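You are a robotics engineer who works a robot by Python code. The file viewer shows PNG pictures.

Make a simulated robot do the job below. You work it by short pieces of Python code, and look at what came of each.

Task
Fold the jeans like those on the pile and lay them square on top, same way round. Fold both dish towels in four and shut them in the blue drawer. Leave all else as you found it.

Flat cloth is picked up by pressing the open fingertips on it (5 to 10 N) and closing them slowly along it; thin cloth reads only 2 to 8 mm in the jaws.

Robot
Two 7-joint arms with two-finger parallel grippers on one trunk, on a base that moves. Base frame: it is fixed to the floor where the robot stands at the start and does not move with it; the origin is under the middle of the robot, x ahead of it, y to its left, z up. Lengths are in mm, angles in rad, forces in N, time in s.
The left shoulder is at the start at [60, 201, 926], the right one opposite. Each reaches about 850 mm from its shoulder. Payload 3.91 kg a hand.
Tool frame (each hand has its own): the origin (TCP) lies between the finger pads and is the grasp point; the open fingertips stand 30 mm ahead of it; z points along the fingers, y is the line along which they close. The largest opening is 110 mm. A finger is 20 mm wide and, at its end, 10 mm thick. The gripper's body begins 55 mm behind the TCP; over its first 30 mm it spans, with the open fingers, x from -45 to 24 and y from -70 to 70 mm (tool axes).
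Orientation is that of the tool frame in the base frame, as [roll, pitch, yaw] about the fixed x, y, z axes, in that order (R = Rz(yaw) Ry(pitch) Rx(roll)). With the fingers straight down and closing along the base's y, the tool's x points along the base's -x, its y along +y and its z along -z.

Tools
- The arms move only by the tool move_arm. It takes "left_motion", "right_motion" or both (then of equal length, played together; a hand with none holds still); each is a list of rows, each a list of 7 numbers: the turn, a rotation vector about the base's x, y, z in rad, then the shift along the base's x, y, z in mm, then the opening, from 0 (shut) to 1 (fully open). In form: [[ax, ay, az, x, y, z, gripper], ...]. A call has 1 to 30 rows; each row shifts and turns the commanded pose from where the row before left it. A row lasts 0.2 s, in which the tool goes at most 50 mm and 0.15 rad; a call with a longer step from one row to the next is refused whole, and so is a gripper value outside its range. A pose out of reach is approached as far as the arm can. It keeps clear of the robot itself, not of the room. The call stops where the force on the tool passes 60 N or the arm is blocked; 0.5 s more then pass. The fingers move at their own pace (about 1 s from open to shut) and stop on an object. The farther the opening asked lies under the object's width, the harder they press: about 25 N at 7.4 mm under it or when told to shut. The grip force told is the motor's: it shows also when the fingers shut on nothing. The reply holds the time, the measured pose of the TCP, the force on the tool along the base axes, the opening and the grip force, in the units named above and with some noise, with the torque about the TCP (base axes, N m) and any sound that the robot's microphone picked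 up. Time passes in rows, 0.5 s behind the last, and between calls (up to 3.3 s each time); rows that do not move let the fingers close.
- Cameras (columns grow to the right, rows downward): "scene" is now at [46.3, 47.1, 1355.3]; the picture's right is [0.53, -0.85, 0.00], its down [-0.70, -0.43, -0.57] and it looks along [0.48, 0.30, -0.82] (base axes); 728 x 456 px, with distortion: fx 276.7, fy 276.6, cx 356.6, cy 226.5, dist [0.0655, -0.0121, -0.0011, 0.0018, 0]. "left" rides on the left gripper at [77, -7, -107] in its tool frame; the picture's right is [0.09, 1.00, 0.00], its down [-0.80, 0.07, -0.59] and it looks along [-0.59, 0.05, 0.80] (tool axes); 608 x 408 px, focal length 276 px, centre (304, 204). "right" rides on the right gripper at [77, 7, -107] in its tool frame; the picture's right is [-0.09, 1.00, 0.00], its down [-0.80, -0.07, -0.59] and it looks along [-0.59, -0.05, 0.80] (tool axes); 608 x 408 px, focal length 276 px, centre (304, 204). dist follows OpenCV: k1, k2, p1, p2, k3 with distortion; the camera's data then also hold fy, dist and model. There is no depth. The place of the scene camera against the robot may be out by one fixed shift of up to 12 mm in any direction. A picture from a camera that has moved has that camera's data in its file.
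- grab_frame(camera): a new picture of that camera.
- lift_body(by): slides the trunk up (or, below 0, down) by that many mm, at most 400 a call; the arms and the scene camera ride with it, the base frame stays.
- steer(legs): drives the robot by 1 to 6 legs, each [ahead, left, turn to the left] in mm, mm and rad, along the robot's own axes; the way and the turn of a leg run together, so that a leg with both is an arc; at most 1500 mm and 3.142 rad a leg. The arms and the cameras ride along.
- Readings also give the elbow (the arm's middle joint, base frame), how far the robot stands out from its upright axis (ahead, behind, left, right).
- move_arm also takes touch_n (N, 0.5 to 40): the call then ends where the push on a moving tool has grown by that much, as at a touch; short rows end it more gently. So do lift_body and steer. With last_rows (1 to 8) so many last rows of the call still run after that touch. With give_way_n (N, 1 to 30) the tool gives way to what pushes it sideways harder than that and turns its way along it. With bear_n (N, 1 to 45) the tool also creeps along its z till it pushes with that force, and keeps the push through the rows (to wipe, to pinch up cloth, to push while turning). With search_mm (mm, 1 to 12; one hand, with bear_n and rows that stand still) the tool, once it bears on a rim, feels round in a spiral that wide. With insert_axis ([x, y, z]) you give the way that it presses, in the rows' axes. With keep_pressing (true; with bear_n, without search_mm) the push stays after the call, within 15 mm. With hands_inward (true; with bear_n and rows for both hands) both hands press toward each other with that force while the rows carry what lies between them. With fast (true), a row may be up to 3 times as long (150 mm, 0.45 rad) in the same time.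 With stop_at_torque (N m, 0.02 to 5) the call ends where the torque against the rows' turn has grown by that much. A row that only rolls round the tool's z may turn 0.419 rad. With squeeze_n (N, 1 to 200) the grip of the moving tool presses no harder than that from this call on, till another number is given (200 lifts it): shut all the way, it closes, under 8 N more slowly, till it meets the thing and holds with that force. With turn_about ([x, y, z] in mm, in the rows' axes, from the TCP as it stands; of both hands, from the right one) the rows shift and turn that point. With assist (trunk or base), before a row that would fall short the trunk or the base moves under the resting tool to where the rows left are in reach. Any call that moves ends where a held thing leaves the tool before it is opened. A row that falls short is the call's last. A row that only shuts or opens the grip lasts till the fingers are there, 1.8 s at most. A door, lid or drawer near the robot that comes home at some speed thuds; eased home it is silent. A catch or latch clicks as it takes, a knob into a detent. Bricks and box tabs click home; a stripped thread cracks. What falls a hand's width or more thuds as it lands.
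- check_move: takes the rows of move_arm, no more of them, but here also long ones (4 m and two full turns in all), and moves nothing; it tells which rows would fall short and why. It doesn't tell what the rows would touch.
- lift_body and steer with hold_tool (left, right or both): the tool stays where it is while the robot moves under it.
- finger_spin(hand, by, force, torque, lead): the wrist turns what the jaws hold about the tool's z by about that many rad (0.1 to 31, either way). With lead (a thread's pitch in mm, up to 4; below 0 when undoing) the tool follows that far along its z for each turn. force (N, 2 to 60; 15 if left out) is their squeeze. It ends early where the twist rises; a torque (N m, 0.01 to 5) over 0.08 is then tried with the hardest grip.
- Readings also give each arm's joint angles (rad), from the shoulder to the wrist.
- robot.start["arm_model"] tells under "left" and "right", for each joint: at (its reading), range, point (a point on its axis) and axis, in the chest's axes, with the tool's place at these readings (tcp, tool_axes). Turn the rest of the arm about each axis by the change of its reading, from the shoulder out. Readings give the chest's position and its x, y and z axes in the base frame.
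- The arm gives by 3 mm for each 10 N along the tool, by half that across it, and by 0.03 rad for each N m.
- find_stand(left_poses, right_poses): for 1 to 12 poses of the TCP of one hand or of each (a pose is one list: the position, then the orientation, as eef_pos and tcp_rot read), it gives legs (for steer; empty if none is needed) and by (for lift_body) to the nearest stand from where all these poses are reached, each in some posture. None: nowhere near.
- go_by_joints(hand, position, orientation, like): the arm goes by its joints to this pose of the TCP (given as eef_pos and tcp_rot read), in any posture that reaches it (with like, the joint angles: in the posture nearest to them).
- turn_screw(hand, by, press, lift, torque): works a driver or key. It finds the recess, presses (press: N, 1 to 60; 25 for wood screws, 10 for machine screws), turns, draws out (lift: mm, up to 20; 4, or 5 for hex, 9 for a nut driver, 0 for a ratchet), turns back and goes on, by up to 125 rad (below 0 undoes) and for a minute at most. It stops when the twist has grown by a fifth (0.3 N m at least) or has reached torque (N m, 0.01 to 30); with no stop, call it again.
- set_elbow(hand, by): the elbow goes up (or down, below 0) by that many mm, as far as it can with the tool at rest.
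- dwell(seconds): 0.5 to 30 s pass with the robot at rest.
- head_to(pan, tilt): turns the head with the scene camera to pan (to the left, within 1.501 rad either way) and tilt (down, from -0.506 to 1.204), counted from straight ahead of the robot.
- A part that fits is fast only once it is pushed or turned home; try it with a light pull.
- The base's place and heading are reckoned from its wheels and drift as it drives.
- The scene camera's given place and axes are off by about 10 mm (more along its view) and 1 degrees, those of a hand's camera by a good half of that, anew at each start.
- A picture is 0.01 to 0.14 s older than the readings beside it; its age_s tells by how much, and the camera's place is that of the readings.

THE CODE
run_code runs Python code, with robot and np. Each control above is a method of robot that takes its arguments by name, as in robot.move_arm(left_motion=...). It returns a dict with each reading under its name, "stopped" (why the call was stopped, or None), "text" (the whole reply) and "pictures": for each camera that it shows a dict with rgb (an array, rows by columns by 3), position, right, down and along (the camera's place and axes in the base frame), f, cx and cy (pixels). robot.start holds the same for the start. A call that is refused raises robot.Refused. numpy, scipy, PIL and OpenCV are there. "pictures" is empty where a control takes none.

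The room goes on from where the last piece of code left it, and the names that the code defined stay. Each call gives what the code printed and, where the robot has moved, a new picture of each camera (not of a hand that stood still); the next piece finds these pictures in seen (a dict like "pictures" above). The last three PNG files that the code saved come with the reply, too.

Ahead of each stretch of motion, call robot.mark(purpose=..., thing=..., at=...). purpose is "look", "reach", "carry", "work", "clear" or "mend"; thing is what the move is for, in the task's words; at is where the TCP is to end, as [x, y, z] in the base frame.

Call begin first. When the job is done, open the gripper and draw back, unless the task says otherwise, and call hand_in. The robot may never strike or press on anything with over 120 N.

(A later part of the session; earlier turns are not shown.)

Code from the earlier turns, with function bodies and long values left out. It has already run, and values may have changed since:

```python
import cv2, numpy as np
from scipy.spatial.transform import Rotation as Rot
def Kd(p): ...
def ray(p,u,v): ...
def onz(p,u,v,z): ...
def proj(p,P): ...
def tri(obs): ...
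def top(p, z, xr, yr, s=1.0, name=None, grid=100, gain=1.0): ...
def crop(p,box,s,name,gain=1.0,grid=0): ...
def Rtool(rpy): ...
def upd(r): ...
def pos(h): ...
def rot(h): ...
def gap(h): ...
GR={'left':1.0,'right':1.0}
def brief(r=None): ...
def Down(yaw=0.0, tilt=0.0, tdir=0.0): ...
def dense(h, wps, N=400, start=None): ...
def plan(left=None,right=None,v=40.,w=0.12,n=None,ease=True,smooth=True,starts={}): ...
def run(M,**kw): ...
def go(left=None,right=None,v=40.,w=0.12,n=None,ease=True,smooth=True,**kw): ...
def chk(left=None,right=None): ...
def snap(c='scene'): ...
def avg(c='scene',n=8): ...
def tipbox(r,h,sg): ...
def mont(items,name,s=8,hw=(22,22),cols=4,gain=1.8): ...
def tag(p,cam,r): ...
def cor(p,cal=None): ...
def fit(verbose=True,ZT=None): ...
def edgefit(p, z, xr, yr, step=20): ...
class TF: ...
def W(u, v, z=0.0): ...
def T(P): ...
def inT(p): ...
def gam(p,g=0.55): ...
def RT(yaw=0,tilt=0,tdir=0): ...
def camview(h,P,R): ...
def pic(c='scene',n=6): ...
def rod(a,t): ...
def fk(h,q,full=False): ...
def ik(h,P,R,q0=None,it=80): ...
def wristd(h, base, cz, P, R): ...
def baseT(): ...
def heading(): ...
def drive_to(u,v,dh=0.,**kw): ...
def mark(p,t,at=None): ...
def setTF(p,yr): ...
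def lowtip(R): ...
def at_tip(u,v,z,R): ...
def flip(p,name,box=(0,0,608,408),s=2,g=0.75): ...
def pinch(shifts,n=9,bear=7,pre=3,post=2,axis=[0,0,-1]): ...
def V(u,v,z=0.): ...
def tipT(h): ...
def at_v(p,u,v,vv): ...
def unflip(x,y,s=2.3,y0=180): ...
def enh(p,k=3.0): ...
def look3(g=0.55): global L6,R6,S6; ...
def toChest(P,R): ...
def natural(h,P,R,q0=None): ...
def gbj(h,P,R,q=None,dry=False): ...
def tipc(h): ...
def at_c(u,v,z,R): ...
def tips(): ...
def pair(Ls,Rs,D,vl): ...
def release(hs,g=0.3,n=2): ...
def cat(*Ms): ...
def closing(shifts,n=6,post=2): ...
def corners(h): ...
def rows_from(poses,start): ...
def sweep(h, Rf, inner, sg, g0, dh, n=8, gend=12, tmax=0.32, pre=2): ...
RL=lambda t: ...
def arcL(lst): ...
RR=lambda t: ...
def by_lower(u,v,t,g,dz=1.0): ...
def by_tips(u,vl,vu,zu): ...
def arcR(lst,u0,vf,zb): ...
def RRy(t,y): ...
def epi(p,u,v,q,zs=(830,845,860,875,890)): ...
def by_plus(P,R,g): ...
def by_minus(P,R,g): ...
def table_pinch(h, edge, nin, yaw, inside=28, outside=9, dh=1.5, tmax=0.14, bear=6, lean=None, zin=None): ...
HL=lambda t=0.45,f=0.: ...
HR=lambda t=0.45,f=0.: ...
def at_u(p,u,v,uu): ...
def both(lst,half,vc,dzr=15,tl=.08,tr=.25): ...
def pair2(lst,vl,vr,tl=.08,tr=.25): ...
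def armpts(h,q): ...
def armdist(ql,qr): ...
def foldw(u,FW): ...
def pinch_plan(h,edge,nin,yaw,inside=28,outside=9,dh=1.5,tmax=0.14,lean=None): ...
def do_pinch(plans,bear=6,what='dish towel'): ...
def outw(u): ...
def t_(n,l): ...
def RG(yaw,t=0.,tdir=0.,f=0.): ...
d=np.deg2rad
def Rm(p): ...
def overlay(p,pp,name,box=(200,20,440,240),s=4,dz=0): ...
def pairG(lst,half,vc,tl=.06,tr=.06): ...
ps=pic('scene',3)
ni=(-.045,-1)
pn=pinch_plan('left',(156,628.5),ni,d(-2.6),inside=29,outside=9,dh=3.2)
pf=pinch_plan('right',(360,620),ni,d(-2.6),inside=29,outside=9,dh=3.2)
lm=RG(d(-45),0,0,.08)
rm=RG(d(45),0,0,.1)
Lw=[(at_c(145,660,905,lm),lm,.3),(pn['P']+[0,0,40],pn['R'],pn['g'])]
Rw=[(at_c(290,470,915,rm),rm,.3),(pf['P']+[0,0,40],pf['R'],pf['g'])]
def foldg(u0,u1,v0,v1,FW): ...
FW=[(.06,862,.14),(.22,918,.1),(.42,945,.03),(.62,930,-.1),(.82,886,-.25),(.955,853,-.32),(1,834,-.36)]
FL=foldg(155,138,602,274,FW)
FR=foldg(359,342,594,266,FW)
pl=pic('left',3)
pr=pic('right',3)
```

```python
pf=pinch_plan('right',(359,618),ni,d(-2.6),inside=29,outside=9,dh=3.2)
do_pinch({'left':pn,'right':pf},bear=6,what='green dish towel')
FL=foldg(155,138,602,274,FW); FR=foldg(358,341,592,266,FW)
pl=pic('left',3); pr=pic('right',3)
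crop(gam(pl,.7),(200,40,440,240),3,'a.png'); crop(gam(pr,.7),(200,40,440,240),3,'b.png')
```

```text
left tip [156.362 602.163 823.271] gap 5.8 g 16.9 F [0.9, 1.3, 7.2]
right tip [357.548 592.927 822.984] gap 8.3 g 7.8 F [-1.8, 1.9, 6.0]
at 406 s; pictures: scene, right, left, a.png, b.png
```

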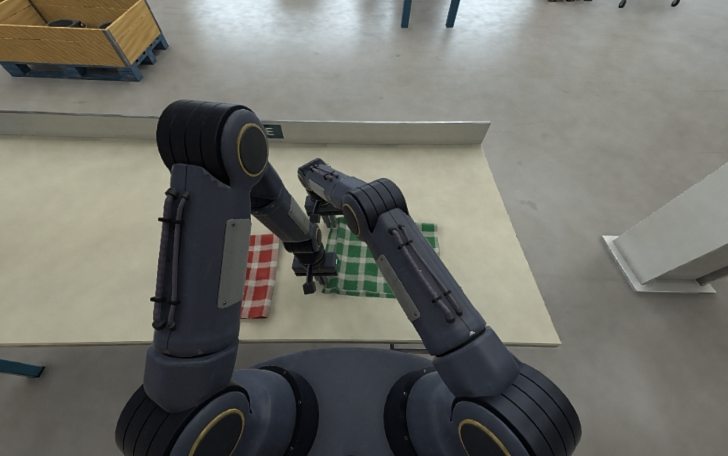

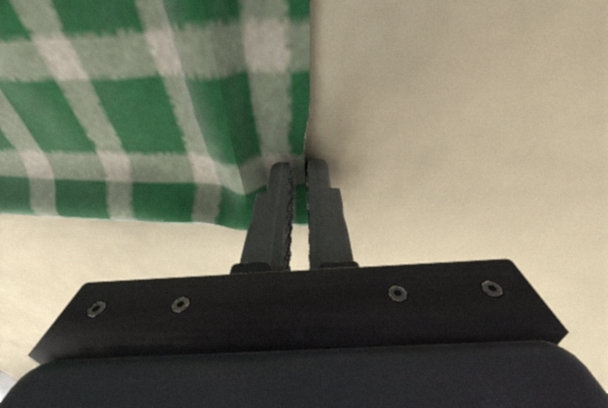

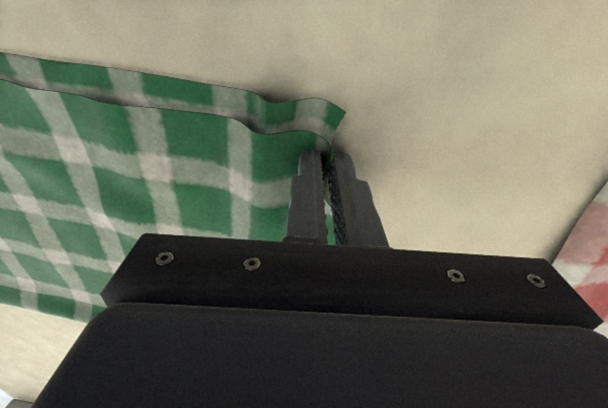

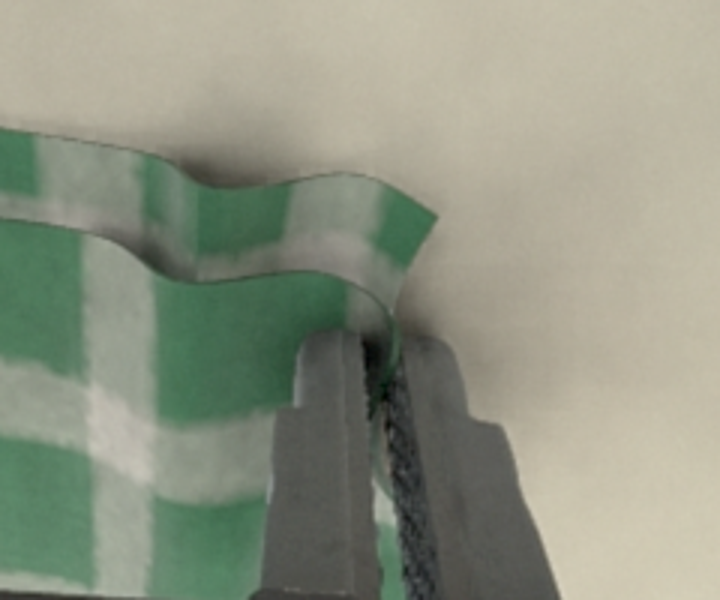

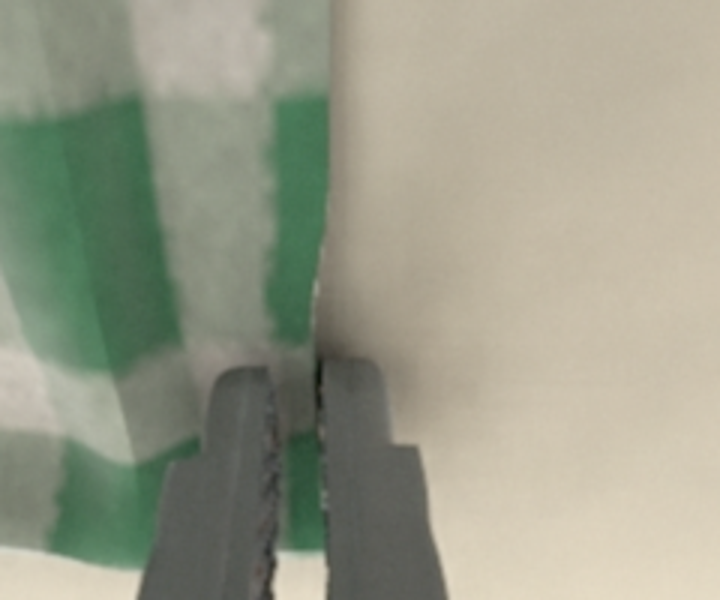

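```python
pr=pic('right',4); pl=pic('left',3)
crop(gam(pr,.6),(240,110,380,250),6.5,'b.png',grid=10); crop(gam(pl,.6),(260,90,400,250),5.5,'a.png',grid=10)
print(corners('right'))
```

```text
{'+': [array([367.7, 596.6, 822.5]), array([347.7, 597.5, 822.3]), array([368.2, 606.5, 821.1]), array([348.2, 607.4, 821. ])], '-': [array([367.4, 588.4, 823.6]), array([347.4, 589.2, 823.5]), array([366.9, 578.5, 825. ]), array([346.9, 579.4, 824.9])]}
at 406 s; pictures: b.png, a.png
```

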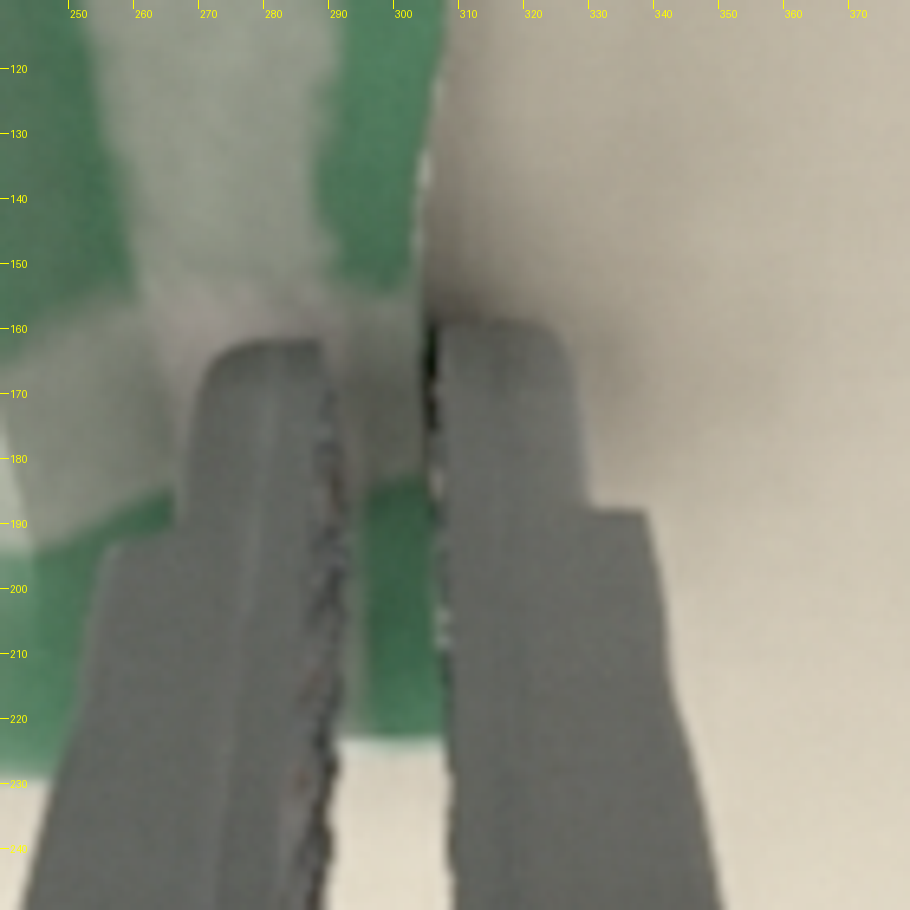

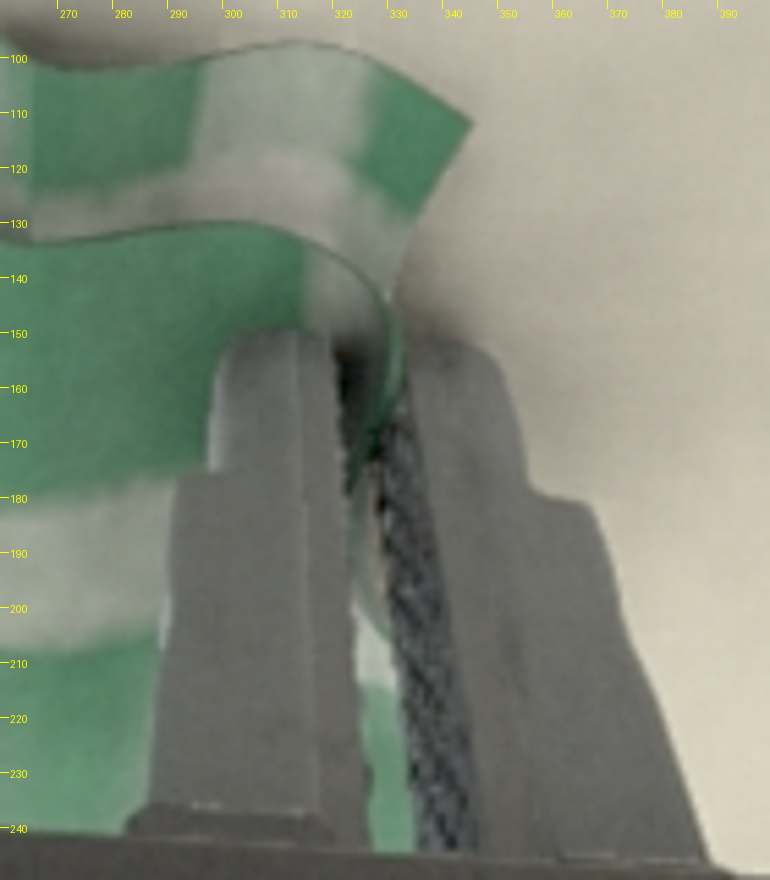

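```python
mark('work','green dish towel',FR[0][0])
r0=[(pos('right')+[0,0,2.5],None,0),(pos('right')+[0,0,5],None,0)]; l0=[(pos('left')+[0,0,2.5],None,0),(pos('left')+[0,0,5],None,0)]
M=plan(left=l0,right=r0,n=3,ease=False)
M2=plan(left=FL[:1],right=FR[:1],v=12,starts={'left':(l0[-1][0],rot('left'),0),'right':(r0[-1][0],rot('right'),0)})
run(cat(M,M2)); tips()
pl=pic('left',3); pr=pic('right',3)
crop(gam(pl,.7),(200,40,440,240),3,'a.png'); crop(gam(pr,.7),(200,40,440,240),3,'b.png')
```

```text
left tip [152.867 581.525 860.279] gap 2.6 g 24.6 F [-1.0, -0.5, -0.7]
right tip [356.723 570.139 858.992] gap 2.6 g 24.3 F [-0.3, 0.6, -0.1]
at 408 s; pictures: scene, right, left, a.png, b.png
```

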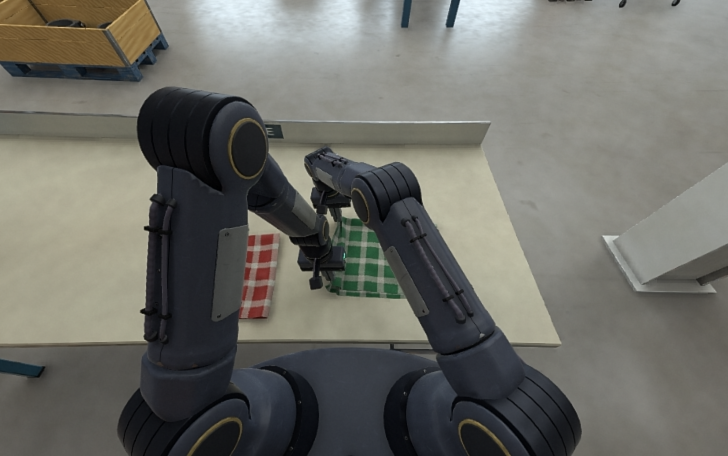

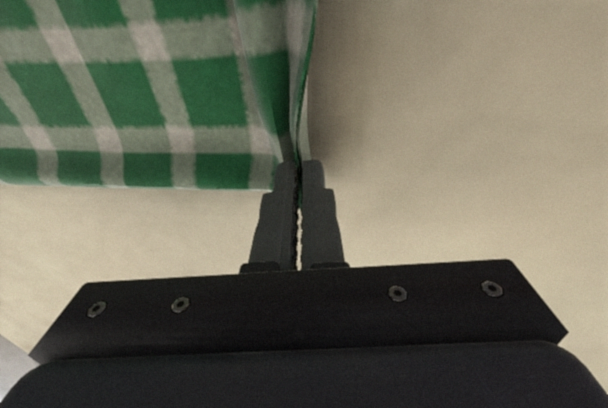

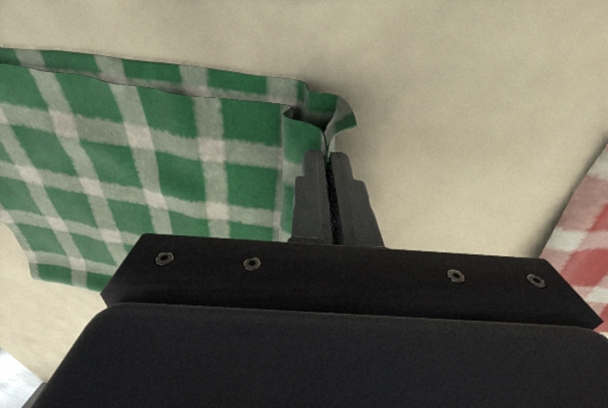

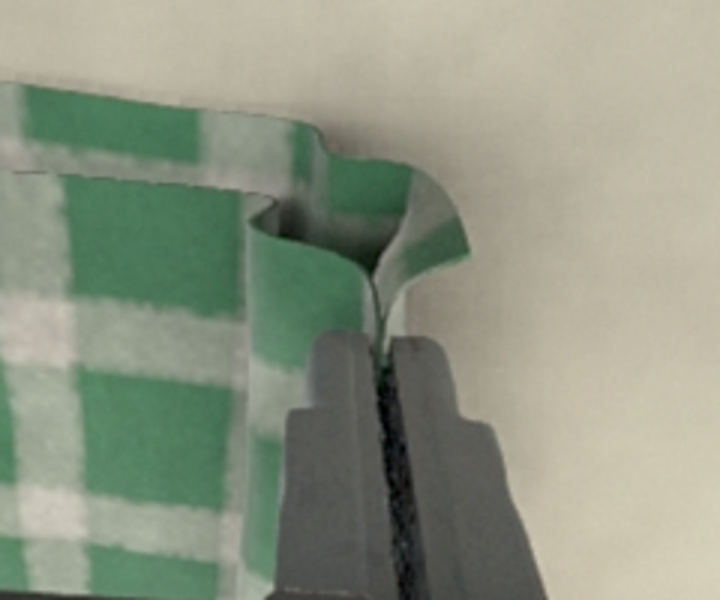

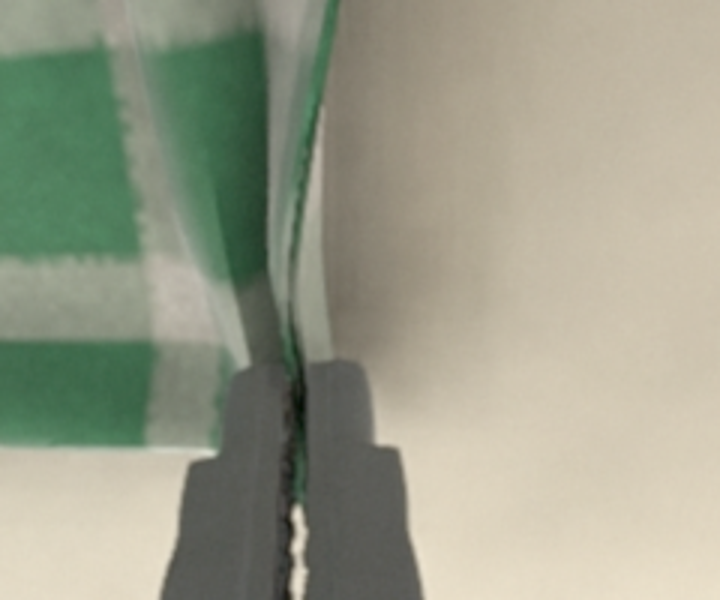

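```python
FW=[(.06,862,.14),(.21,922,.1),(.42,947,.03),(.63,930,-.1),(.82,886,-.25),(.955,853,-.32),(1,834,-.36)]
FL=foldg(155,138,602,274,FW); FR=foldg(358,341,592,260,FW)
chk(FL[1:],FR[1:])
mark('work','green dish towel',FR[5][0])
go(left=FL[1:6],right=FR[1:6],v=22); tips()
pl=pic('left',2); pr=pic('right',2); ps=pic('scene',2)
crop(gam(pl,.7),(200,60,560,280),3,'a.png',grid=20); crop(gam(pr,.7),(180,0,540,240),3,'b.png',grid=20)
top(inT(gam(ps,.7)),824,(60,420),(200,520),2.6,'c.png',20)
```

```text
every row is in reach
left tip [138.184 288.809 852.454] gap 2.6 g 25.2 F [-0.7, -0.4, -0.6]
right tip [341.775 273.568 852.848] gap 2.6 g 24.8 F [-0.4, 0.4, 0.5]
at 413 s; pictures: scene, right, left, a.png, b.png, c.png
```

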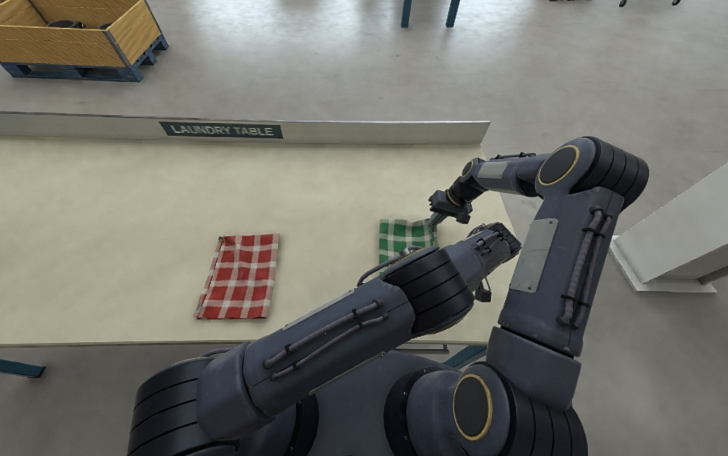

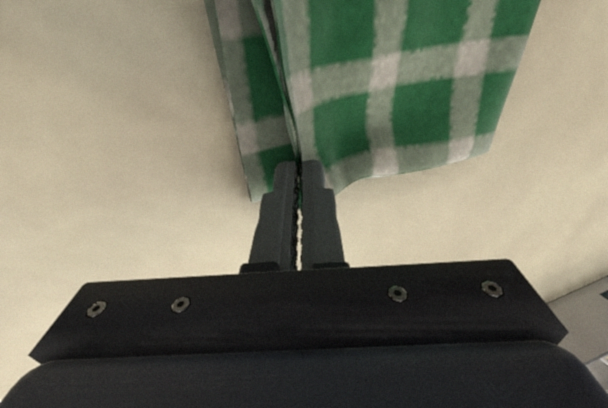

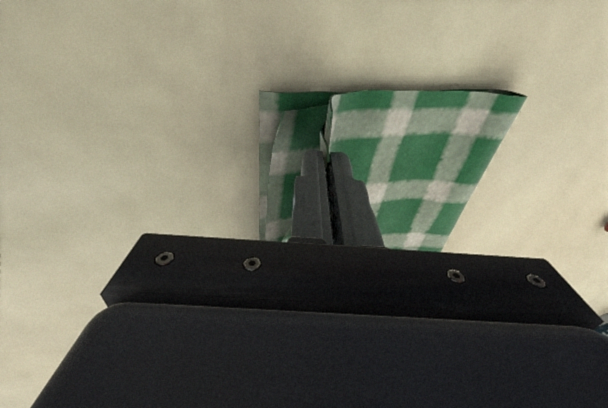

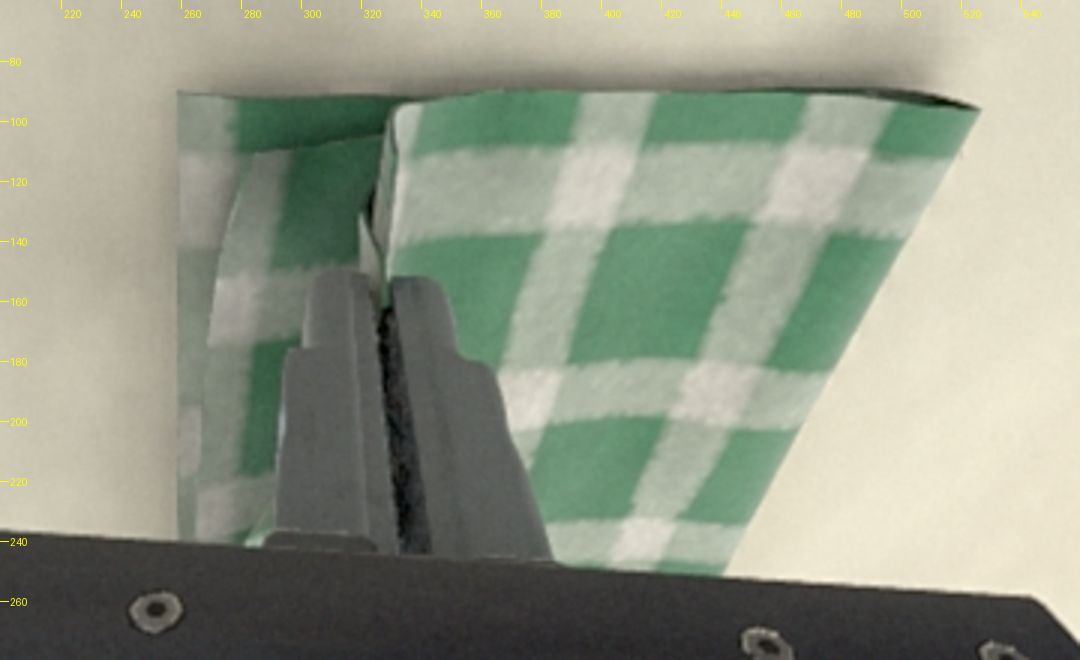

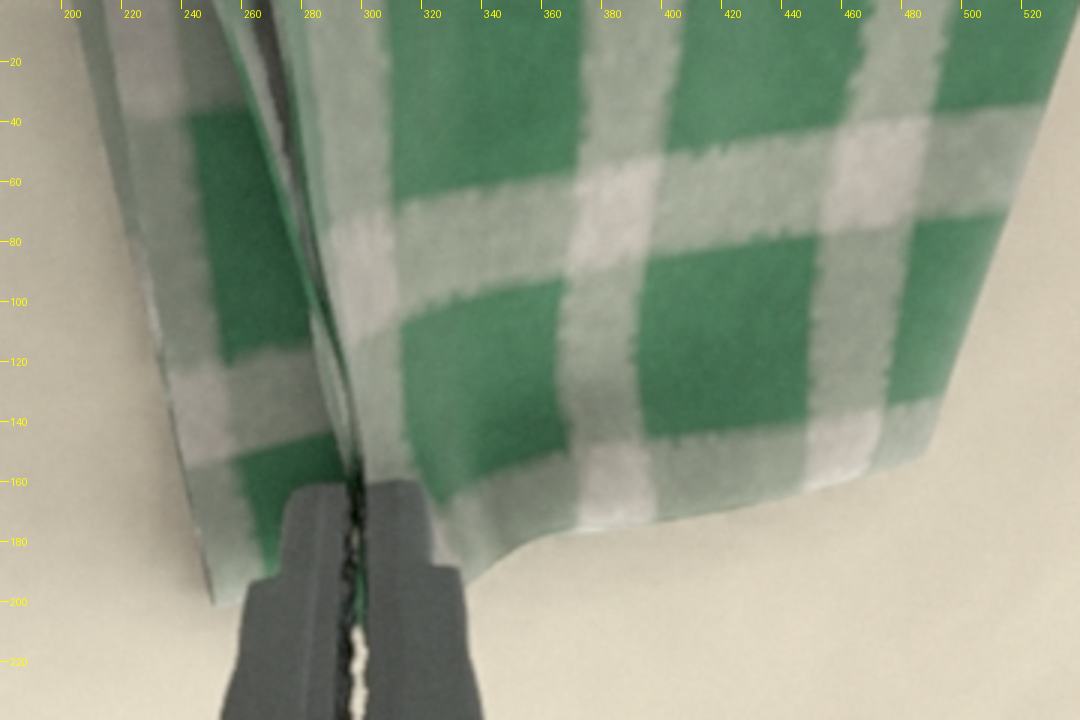

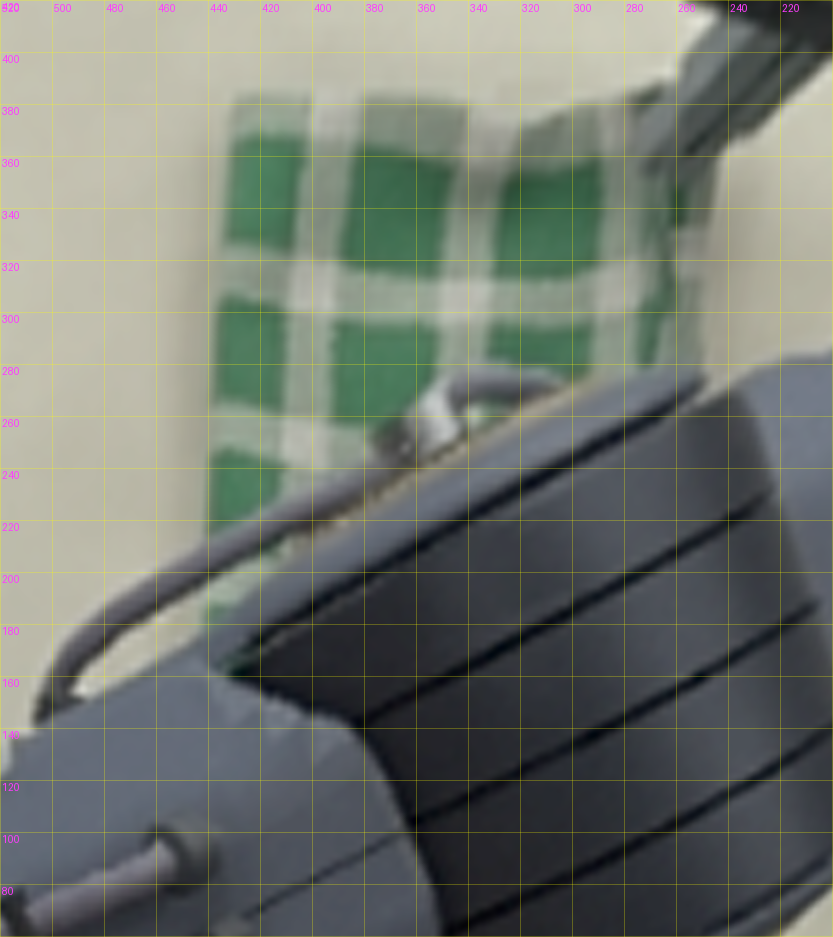

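```python
FL=foldg(155,138,602,274,[(1,835,-.38)]); FR=foldg(358,340,592,261,[(1,835,-.38)])
def outg(u,v):
    o=[]
    for dv,z,t in ((-2,837,-.38),(-20,851,-.38),(-36,915,-.22)):
        R=RG(d(-2.6),t,d(-92.6)); o.append((at_c(u,v+dv,z,R),R,.22))
    return o
Ld_,Rd_=outg(137,274),outg(339,261)
chk(FL+Ld_,FR+Rd_)
mark('work','green dish towel',FR[0][0])
go(left=FL,right=FR,v=15)
mark('clear','green dish towel',Rd_[-1][0])
M1=release(['left','right'],.22,3)
M2=plan(left=Ld_,right=Rd_,v=20)
run(cat(M1,M2)); tips()
pl=pic('left',2); pr=pic('right',2); ps=pic('scene',2)
crop(gam(pl,.7),(240,40,600,280),3,'a.png',grid=20); crop(gam(pr,.7),(220,0,580,240),3,'b.png',grid=20)
```

```text
every row is in reach
left tip [136.867 237.858 914.714] gap 24.0 g 0.1 F [-0.9, -0.4, -0.6]
right tip [338.748 225.07  914.761] gap 24.2 g 0.1 F [0.0, 0.4, 0.3]
at 418 s; pictures: scene, right, left, a.png, b.png
```

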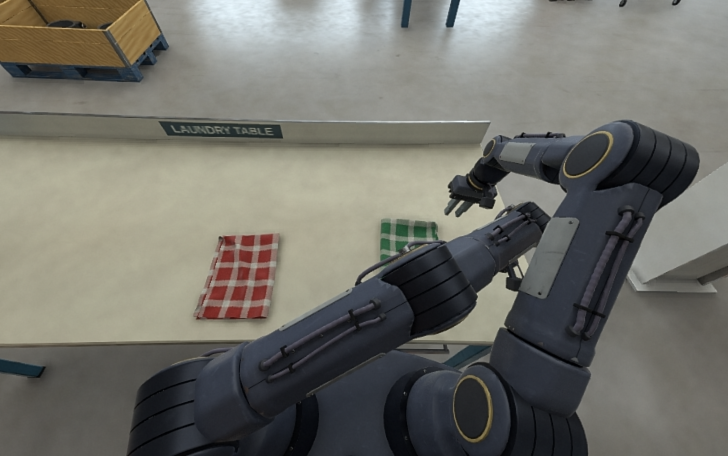

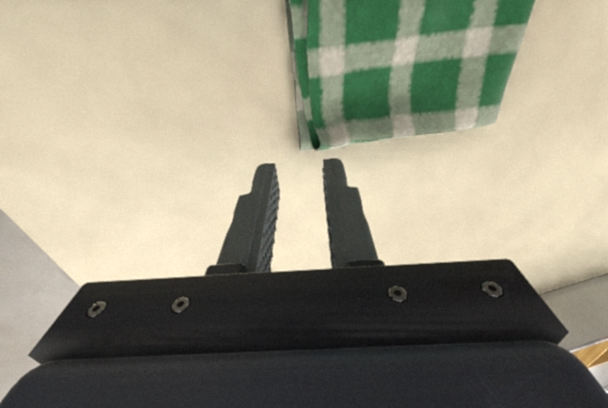

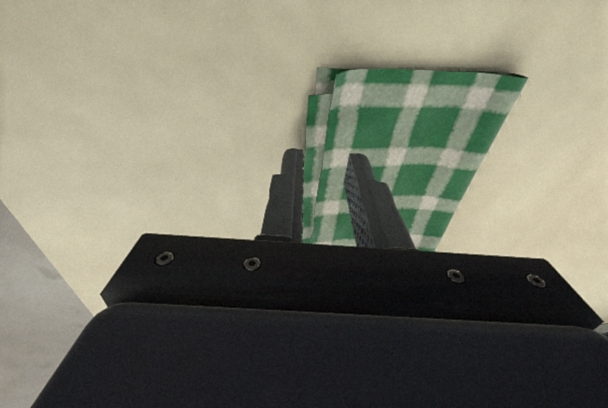

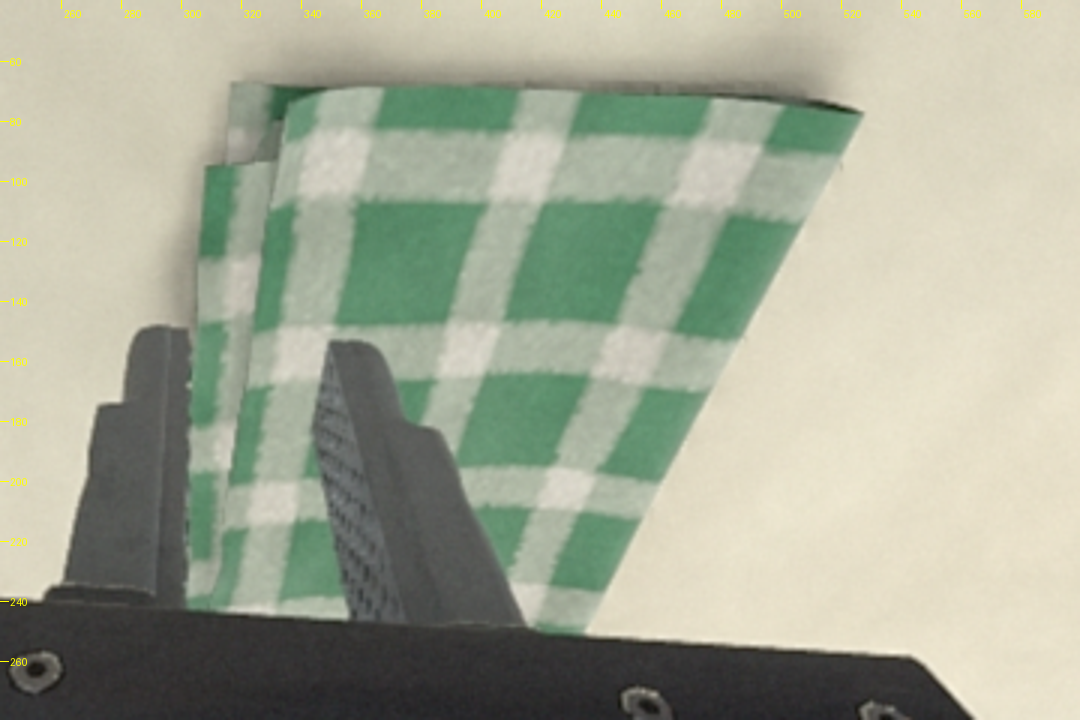

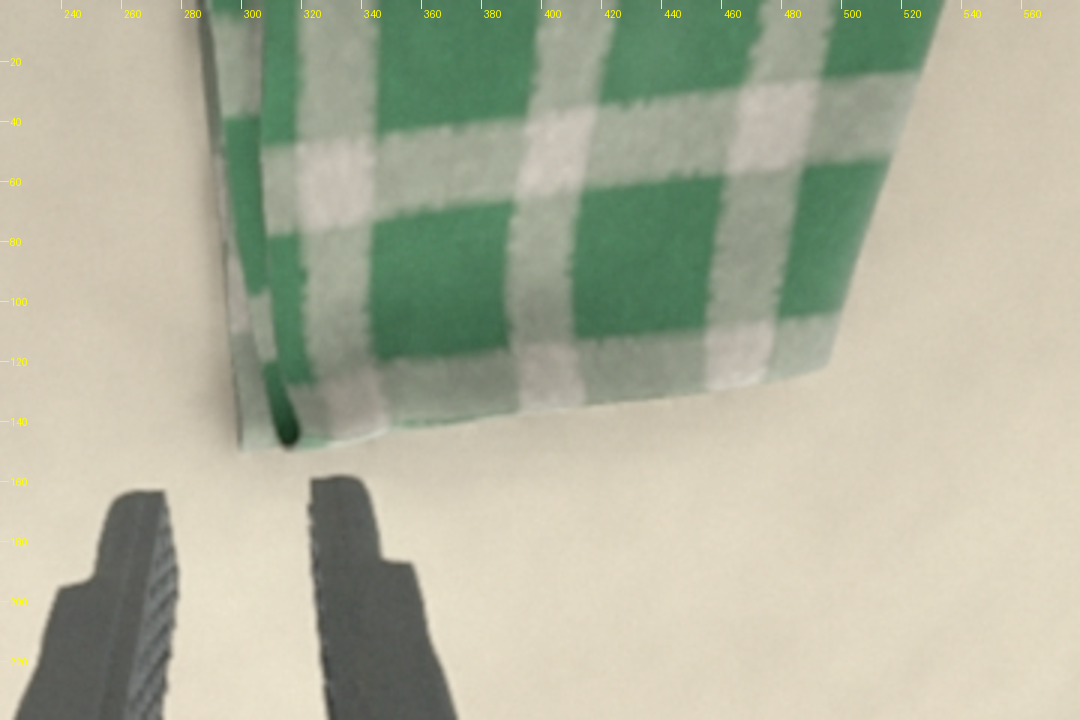

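```python
lm=RG(d(-45),0,0,.05); le=HL(0,.05)
Lw=[(at_c(150,500,950,lm),lm,.3),(at_c(200,860,940,le),le,.35)]
chk(Lw)
mark('reach','red dish towel',Lw[-1][0])
go(left=Lw,v=44)
ps=pic('scene',3); S_before=inT(ps)
top(inT(gam(ps,.7)),826,(0,420),(200,1000),1.3,'a.png',50)
mark('reach','blue drawer',W(68,183,945))
drive_to(-500,485); brief()
ps=pic('scene',4); setTF(ps,(100,900)); print(baseT()); tips()
```

```text
every row is in reach
t 424.6 stopped: None | base [-53.2, 527.9, -0.037] chest z 1144.4
  left [393.4, 848.2, 970.1] [3.088, 0.002, 1.532] F [-0.8, -0.6, -0.7] gap 37.0 g 0.1 elb [182.0, 842.0, 1417.0]
  right [506.4, 201.5, 944.2] [2.916, 0.005, 3.054] F [-0.4, 0.4, 0.5] gap 24.2 g 0.1 elb [250.0, 185.0, 1331.0]
TF -0.04557593720693517 [426.229  20.      0.   ] 40 0.4249137700845969
(array([-502.071,  485.53 ,    0.   ]), np.float64(0.00857593720693517))
left tip [-68.921 825.795 940.143] gap 37.0 g 0.1 F [-0.8, -0.6, -0.7]
right tip [ 72.246 191.663 914.961] gap 24.2 g 0.1 F [-0.4, 0.4, 0.5]
at 425 s; pictures: scene, right, left, a.png
```

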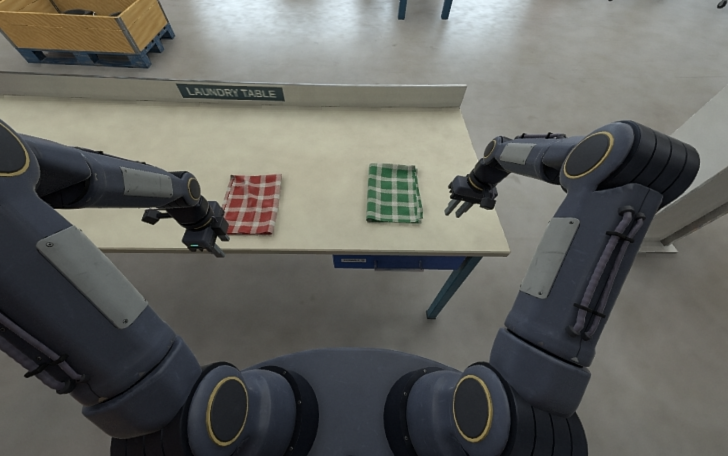

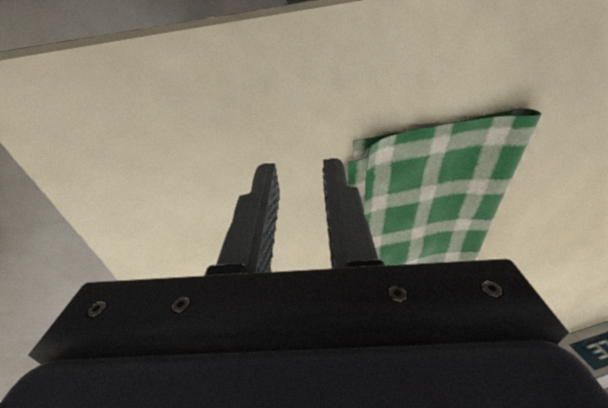

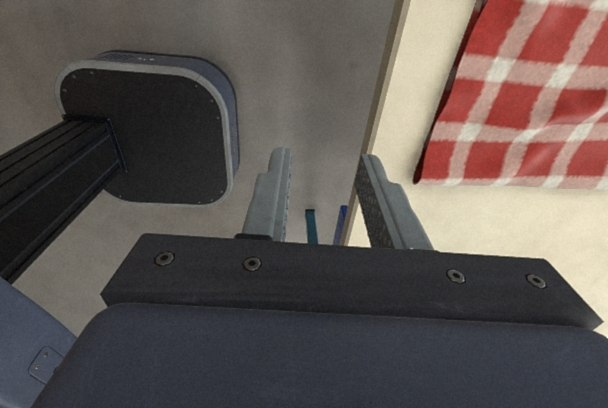

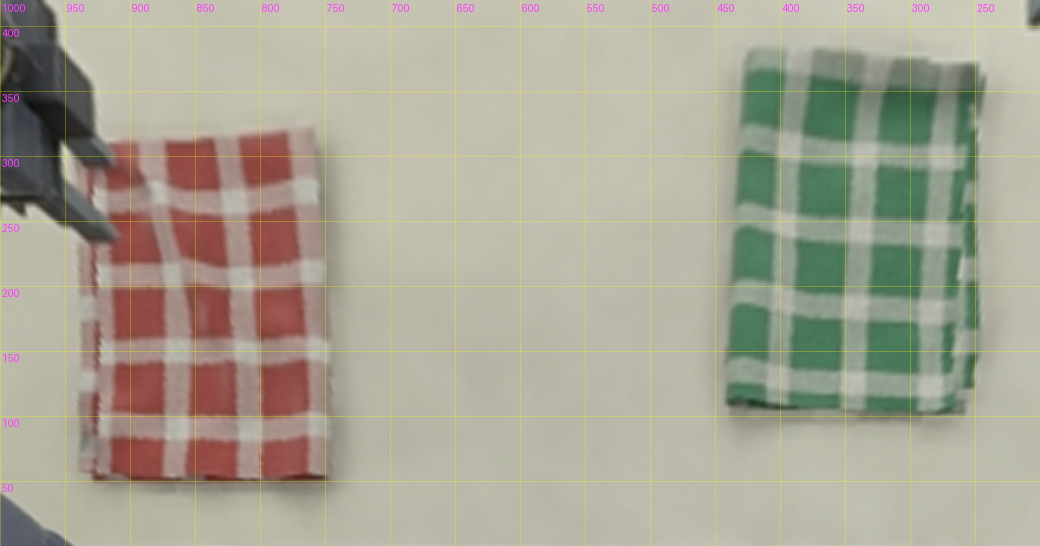

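```python
pl=pic('left',3); PL=inT(pl); S=inT(ps)
for z in (250,300,350,400):
    print(z,[onz(PL,x,y,z).round(0) for x,y in ((107,119),(125,172),(226,130),(150,62),(165,203),(56,90))])
crop(gam(ps,.55),(320,240,490,290),6,'a.png',grid=10)
crop(gam(S_before['raw'] if 'raw' in S_before else ps,.55),(340,330,490,365),6,'b.png',grid=10)
crop(gam(pl,.55),(280,150,400,260),7,'c.png',grid=10)
```

```text
250 [array([-603.,  563.,  250.]), array([-603.,  384.,  250.]), array([-261.,  555.,  250.]), array([-445.,  729.,  250.]), array([-499.,  261.,  250.]), array([-713.,  636.,  250.])]
300 [array([-573.,  584.,  300.]), array([-572.,  415.,  300.]), array([-251.,  576.,  300.]), array([-424.,  739.,  300.]), array([-475.,  299.,  300.]), array([-675.,  652.,  300.])]
350 [array([-542.,  604.,  350.]), array([-541.,  446.,  350.]), array([-241.,  597.,  350.]), array([-403.,  749.,  350.]), array([-450.,  338.,  350.]), array([-638.,  668.,  350.])]
400 [array([-511.,  624.,  400.]), array([-511.,  477.,  400.]), array([-231.,  618.,  400.]), array([-382.,  760.,  400.]), array([-426.,  377.,  400.]), array([-601.,  684.,  400.])]
at 425 s; pictures: a.png, b.png, c.png
```

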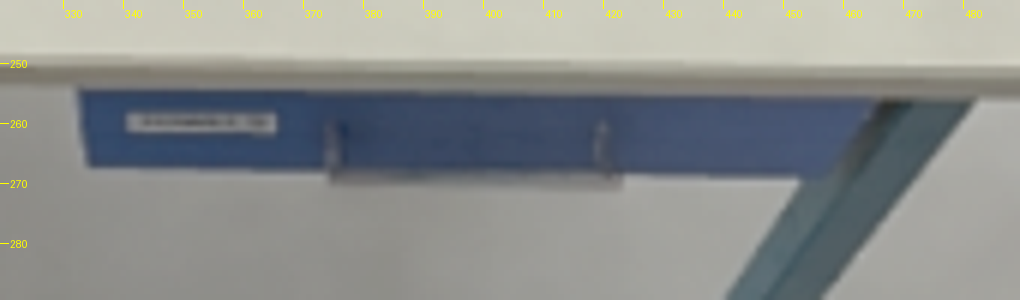

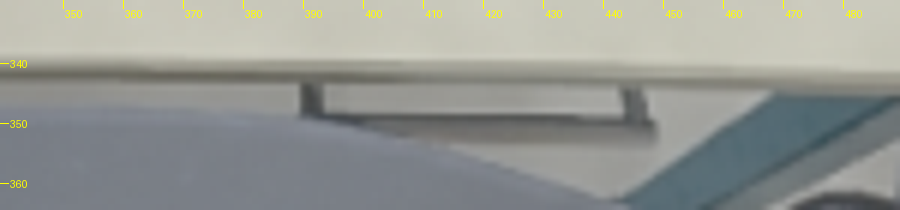

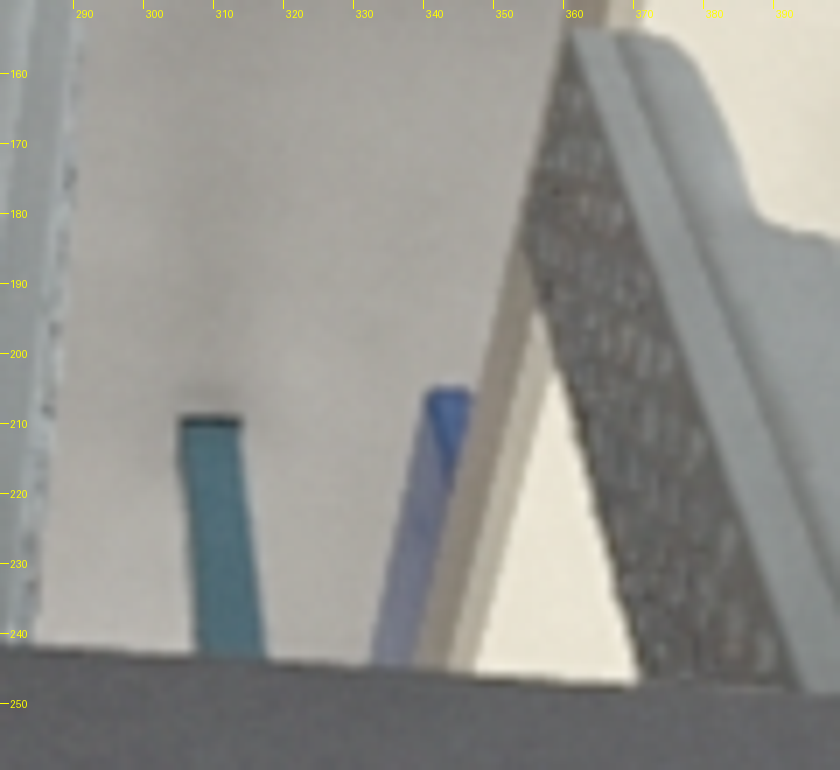

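```python
t_('bar right end',[(S,423,269.7),(S_before,449,351.5)])
t_('right post at bar',[(S,420.7,269.6),(S_before,446,351.4)])
t_('left post at bar',[(S,375.5,268.7),(S_before,391.7,350.5)])
t_('front bottom left',[(S,334,267.3),(PL,340.3,205)])
for u in (15,20,25,30): print(u,at_u(S,374.6,260,u).round(0),at_u(S,420,260.5,u).round(0),at_u(S,457,269,u).round(0),at_u(S,334,267.3,u).round(0))
```

```text
bar right end (array([  0.374, 235.954, 680.359]), [2.166383303220398, 2.1663833032202766])
right post at bar (array([  0.562, 244.352, 680.283]), [1.832080126633948, 1.8320801266339235])
left post at bar (array([ -0.067, 405.089, 683.72 ]), [1.6830312362434408, 1.6830312362435762])
front bottom left (array([ 37.596, 559.775, 617.265]), [0.8529002364111496, 0.8529002364110091])
15 [ 15. 412. 720.] [ 15. 255. 720.] [ 15. 110. 659.] [ 15. 556. 661.]
20 [ 20. 411. 710.] [ 20. 252. 711.] [ 20. 106. 649.] [ 20. 557. 651.]
25 [ 25. 410. 701.] [ 25. 250. 701.] [ 25. 102. 639.] [ 25. 558. 641.]
30 [ 30. 409. 692.] [ 30. 247. 692.] [ 30.  98. 629.] [ 30. 559. 631.]
at 425 s; pictures: none, as the robot has not moved
```

```python
BAR=np.array([0.,320.,682.])
RH=HR(0,1.0); dirv=np.array([np.sin(1.0),0,-np.cos(1.0)])
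w1=RG(d(45),0,0,.35); w2=RG(d(85),0,0,.85)
Rw=[(at_c(-55,225,895,w1),w1,.28),(at_c(-112,295,790,w2),w2,.31),(at_c(*(BAR-49*dirv),RH),RH,.31)]
grasp=at_c(*(BAR+16*dirv),RH)
pull=[(grasp+V(-s,0,0),RH,0) for s in (100,200,300,380)]
chk(None,Rw+[(grasp,RH,.31)]+pull)
```

```text
right hand would fall short: row 2 (row 2: the arm would meet the robot's body; short by 16.0 mm and 0.087 rad; another posture of the arm reaches the last pose; with assist the robot looks for a place from which the rows are in reach)
at 425 s; pictures: scene
```

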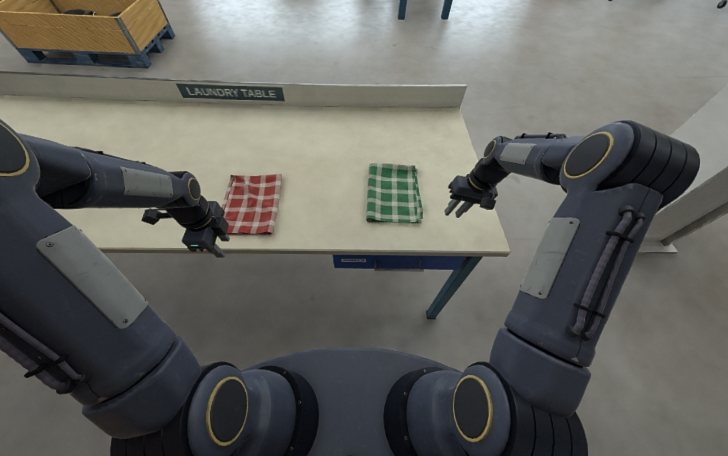

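```python
def hpose(s,t,f,depth=16,v=320.):
    R=HR(t,f); z=R.as_matrix()[:,2]
    return W(BAR[0]-s,v,BAR[2])+(depth-30)*z,R
for t0,f0,te,fe in ((.3,1.03,.3,1.03),(.35,1.03,.55,1.0),(.35,1.03,.6,.7),(.5,1.08,.5,1.08)):
    P0,R0=hpose(0,t0,f0); Pp,_=hpose(0,t0,f0,-49)
    w1=RG(d(45),.3,d(90),.3); w2=HR(.45,.7)
    Rw=[(at_c(-40,215,885,w1),w1,.28),(at_c(-88,265,770,w2),w2,.31),(Pp,R0,.31)]
    pull=[(*hpose(s,t0+(te-t0)*s/380,f0+(fe-f0)*s/380),0) for s in (100,200,300,380)]
    print(t0,f0,te,fe); chk(None,Rw+[(P0,R0,.31)]+pull)
```

```text
0.3 1.03 0.3 1.03
every row is in reach
0.35 1.03 0.55 1.0
every row is in reach
0.35 1.03 0.6 0.7
every row is in reach
0.5 1.08 0.5 1.08
every row is in reach
at 425 s; pictures: scene
```

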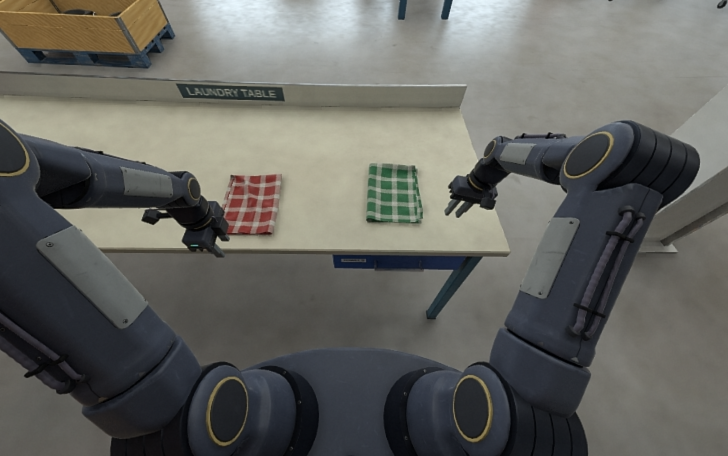

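```python
def handpts(g):
    def box(x,y,z): return np.array([[a,b,c] for a in np.linspace(*x,4) for b in np.linspace(*y,5) for c in np.linspace(*z,4)])
    return np.vstack([box((-45,24),(-70,70),(-85,-55)),box((-62,45),(-62,62),(-150,-85)),box((50,105),(-22,22),(-135,-88)),
      box((-10,10),(g/2,g/2+10),(12,30)),box((-10,10),(-g/2-10,-g/2),(12,30)),box((-10,10),(g/2,g/2+20),(-55,12)),box((-10,10),(-g/2-20,-g/2),(-55,12))])
def boxdist(Pt,lo,hi): return np.linalg.norm(np.maximum(np.maximum(np.array(lo)-Pt,Pt-np.array(hi)),0),axis=1).min()
def clear(h,M,boxes,start=None):
    P,R=(pos(h),rot(h)) if start is None else start; out={k:1e9 for k in boxes}
    for r in M[h+'_motion']:
        P=P+r[3:6]; R=Rot.from_rotvec(r[:3])*R
        Pt=Rot.from_euler('z',-TF.a).apply(P+R.apply(handpts(r[6]*110))-TF.o)
        for k,(lo,hi) in boxes.items(): out[k]=round(min(out[k],boxdist(Pt,lo,hi)),1)
    return out
BX={'slab':((0,-10,783),(800,2100,820)),'face':((35,90,612),(400,562,790)),'leg':((35,25,0),(85,80,790))}
P0,R0=hpose(0,.3,1.03); Pp,_=hpose(0,.3,1.03,-45)
w1=RG(d(45),.3,d(90),.3); w2=HR(.42,.72)
Rw=[(at_c(-40,215,885,w1),w1,.28),(at_c(-85,268,770,w2),w2,.31),(Pp,R0,.31)]
M=plan(right=Rw,v=36,w=.125); print(len(M['right_motion']),clear('right',M,BX), T(W(10,20,30)), Rot.from_euler('z',-TF.a).apply(W(10,20,30)-TF.o))
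print(clear('right',plan(right=[(P0,R0,.31)],starts={'right':(Pp,R0,.31)},v=10),BX,(Pp,R0)))
print(robot.check_move(**M)['text'])
```

```text
22 {'slab': np.float64(47.7), 'face': np.float64(55.4), 'leg': np.float64(147.3)} [10. 20. 30.] [10. 20. 30.]
{'slab': np.float64(17.9), 'face': np.float64(5.4), 'leg': np.float64(136.0)}
every row is in reach
at 425 s; pictures: scene
```

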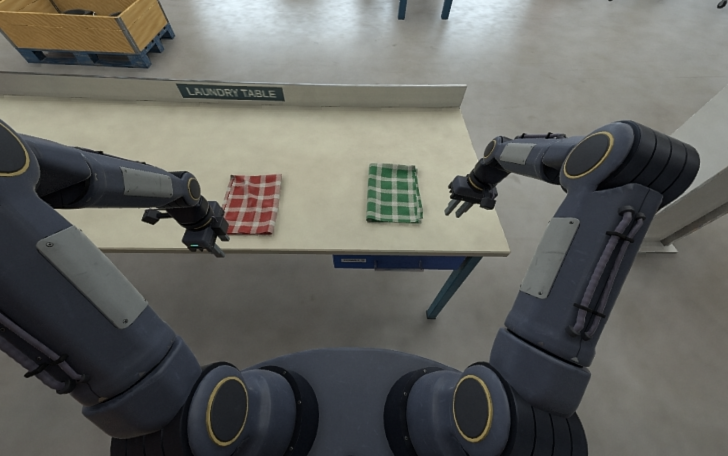

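```python
mark('reach','blue drawer',Pp)
run(M); GR['right']=.31; brief()
pr=pic('right',4); ps=pic('scene',3)
crop(gam(pr,.6),(140,0,480,280),3,'a.png',grid=20)
```

```text
t 430.1 stopped: None | base [-53.2, 527.8, -0.037] chest z 1144.3
  left [393.7, 848.1, 969.7] [3.088, 0.002, 1.532] F [-0.8, -0.4, -0.9] gap 37.0 g 0.1 elb [183.0, 842.0, 1416.0]
  right [378.3, 319.4, 719.3] [-2.093, 0.152, -1.354] F [-0.3, 0.2, 0.2] gap 33.1 g 0.0 elb [245.0, 96.0, 1080.0]
  >> right joints allow a turn about the tool's z of [6.283, -2.094]
at 430 s; pictures: scene, right, a.png
```

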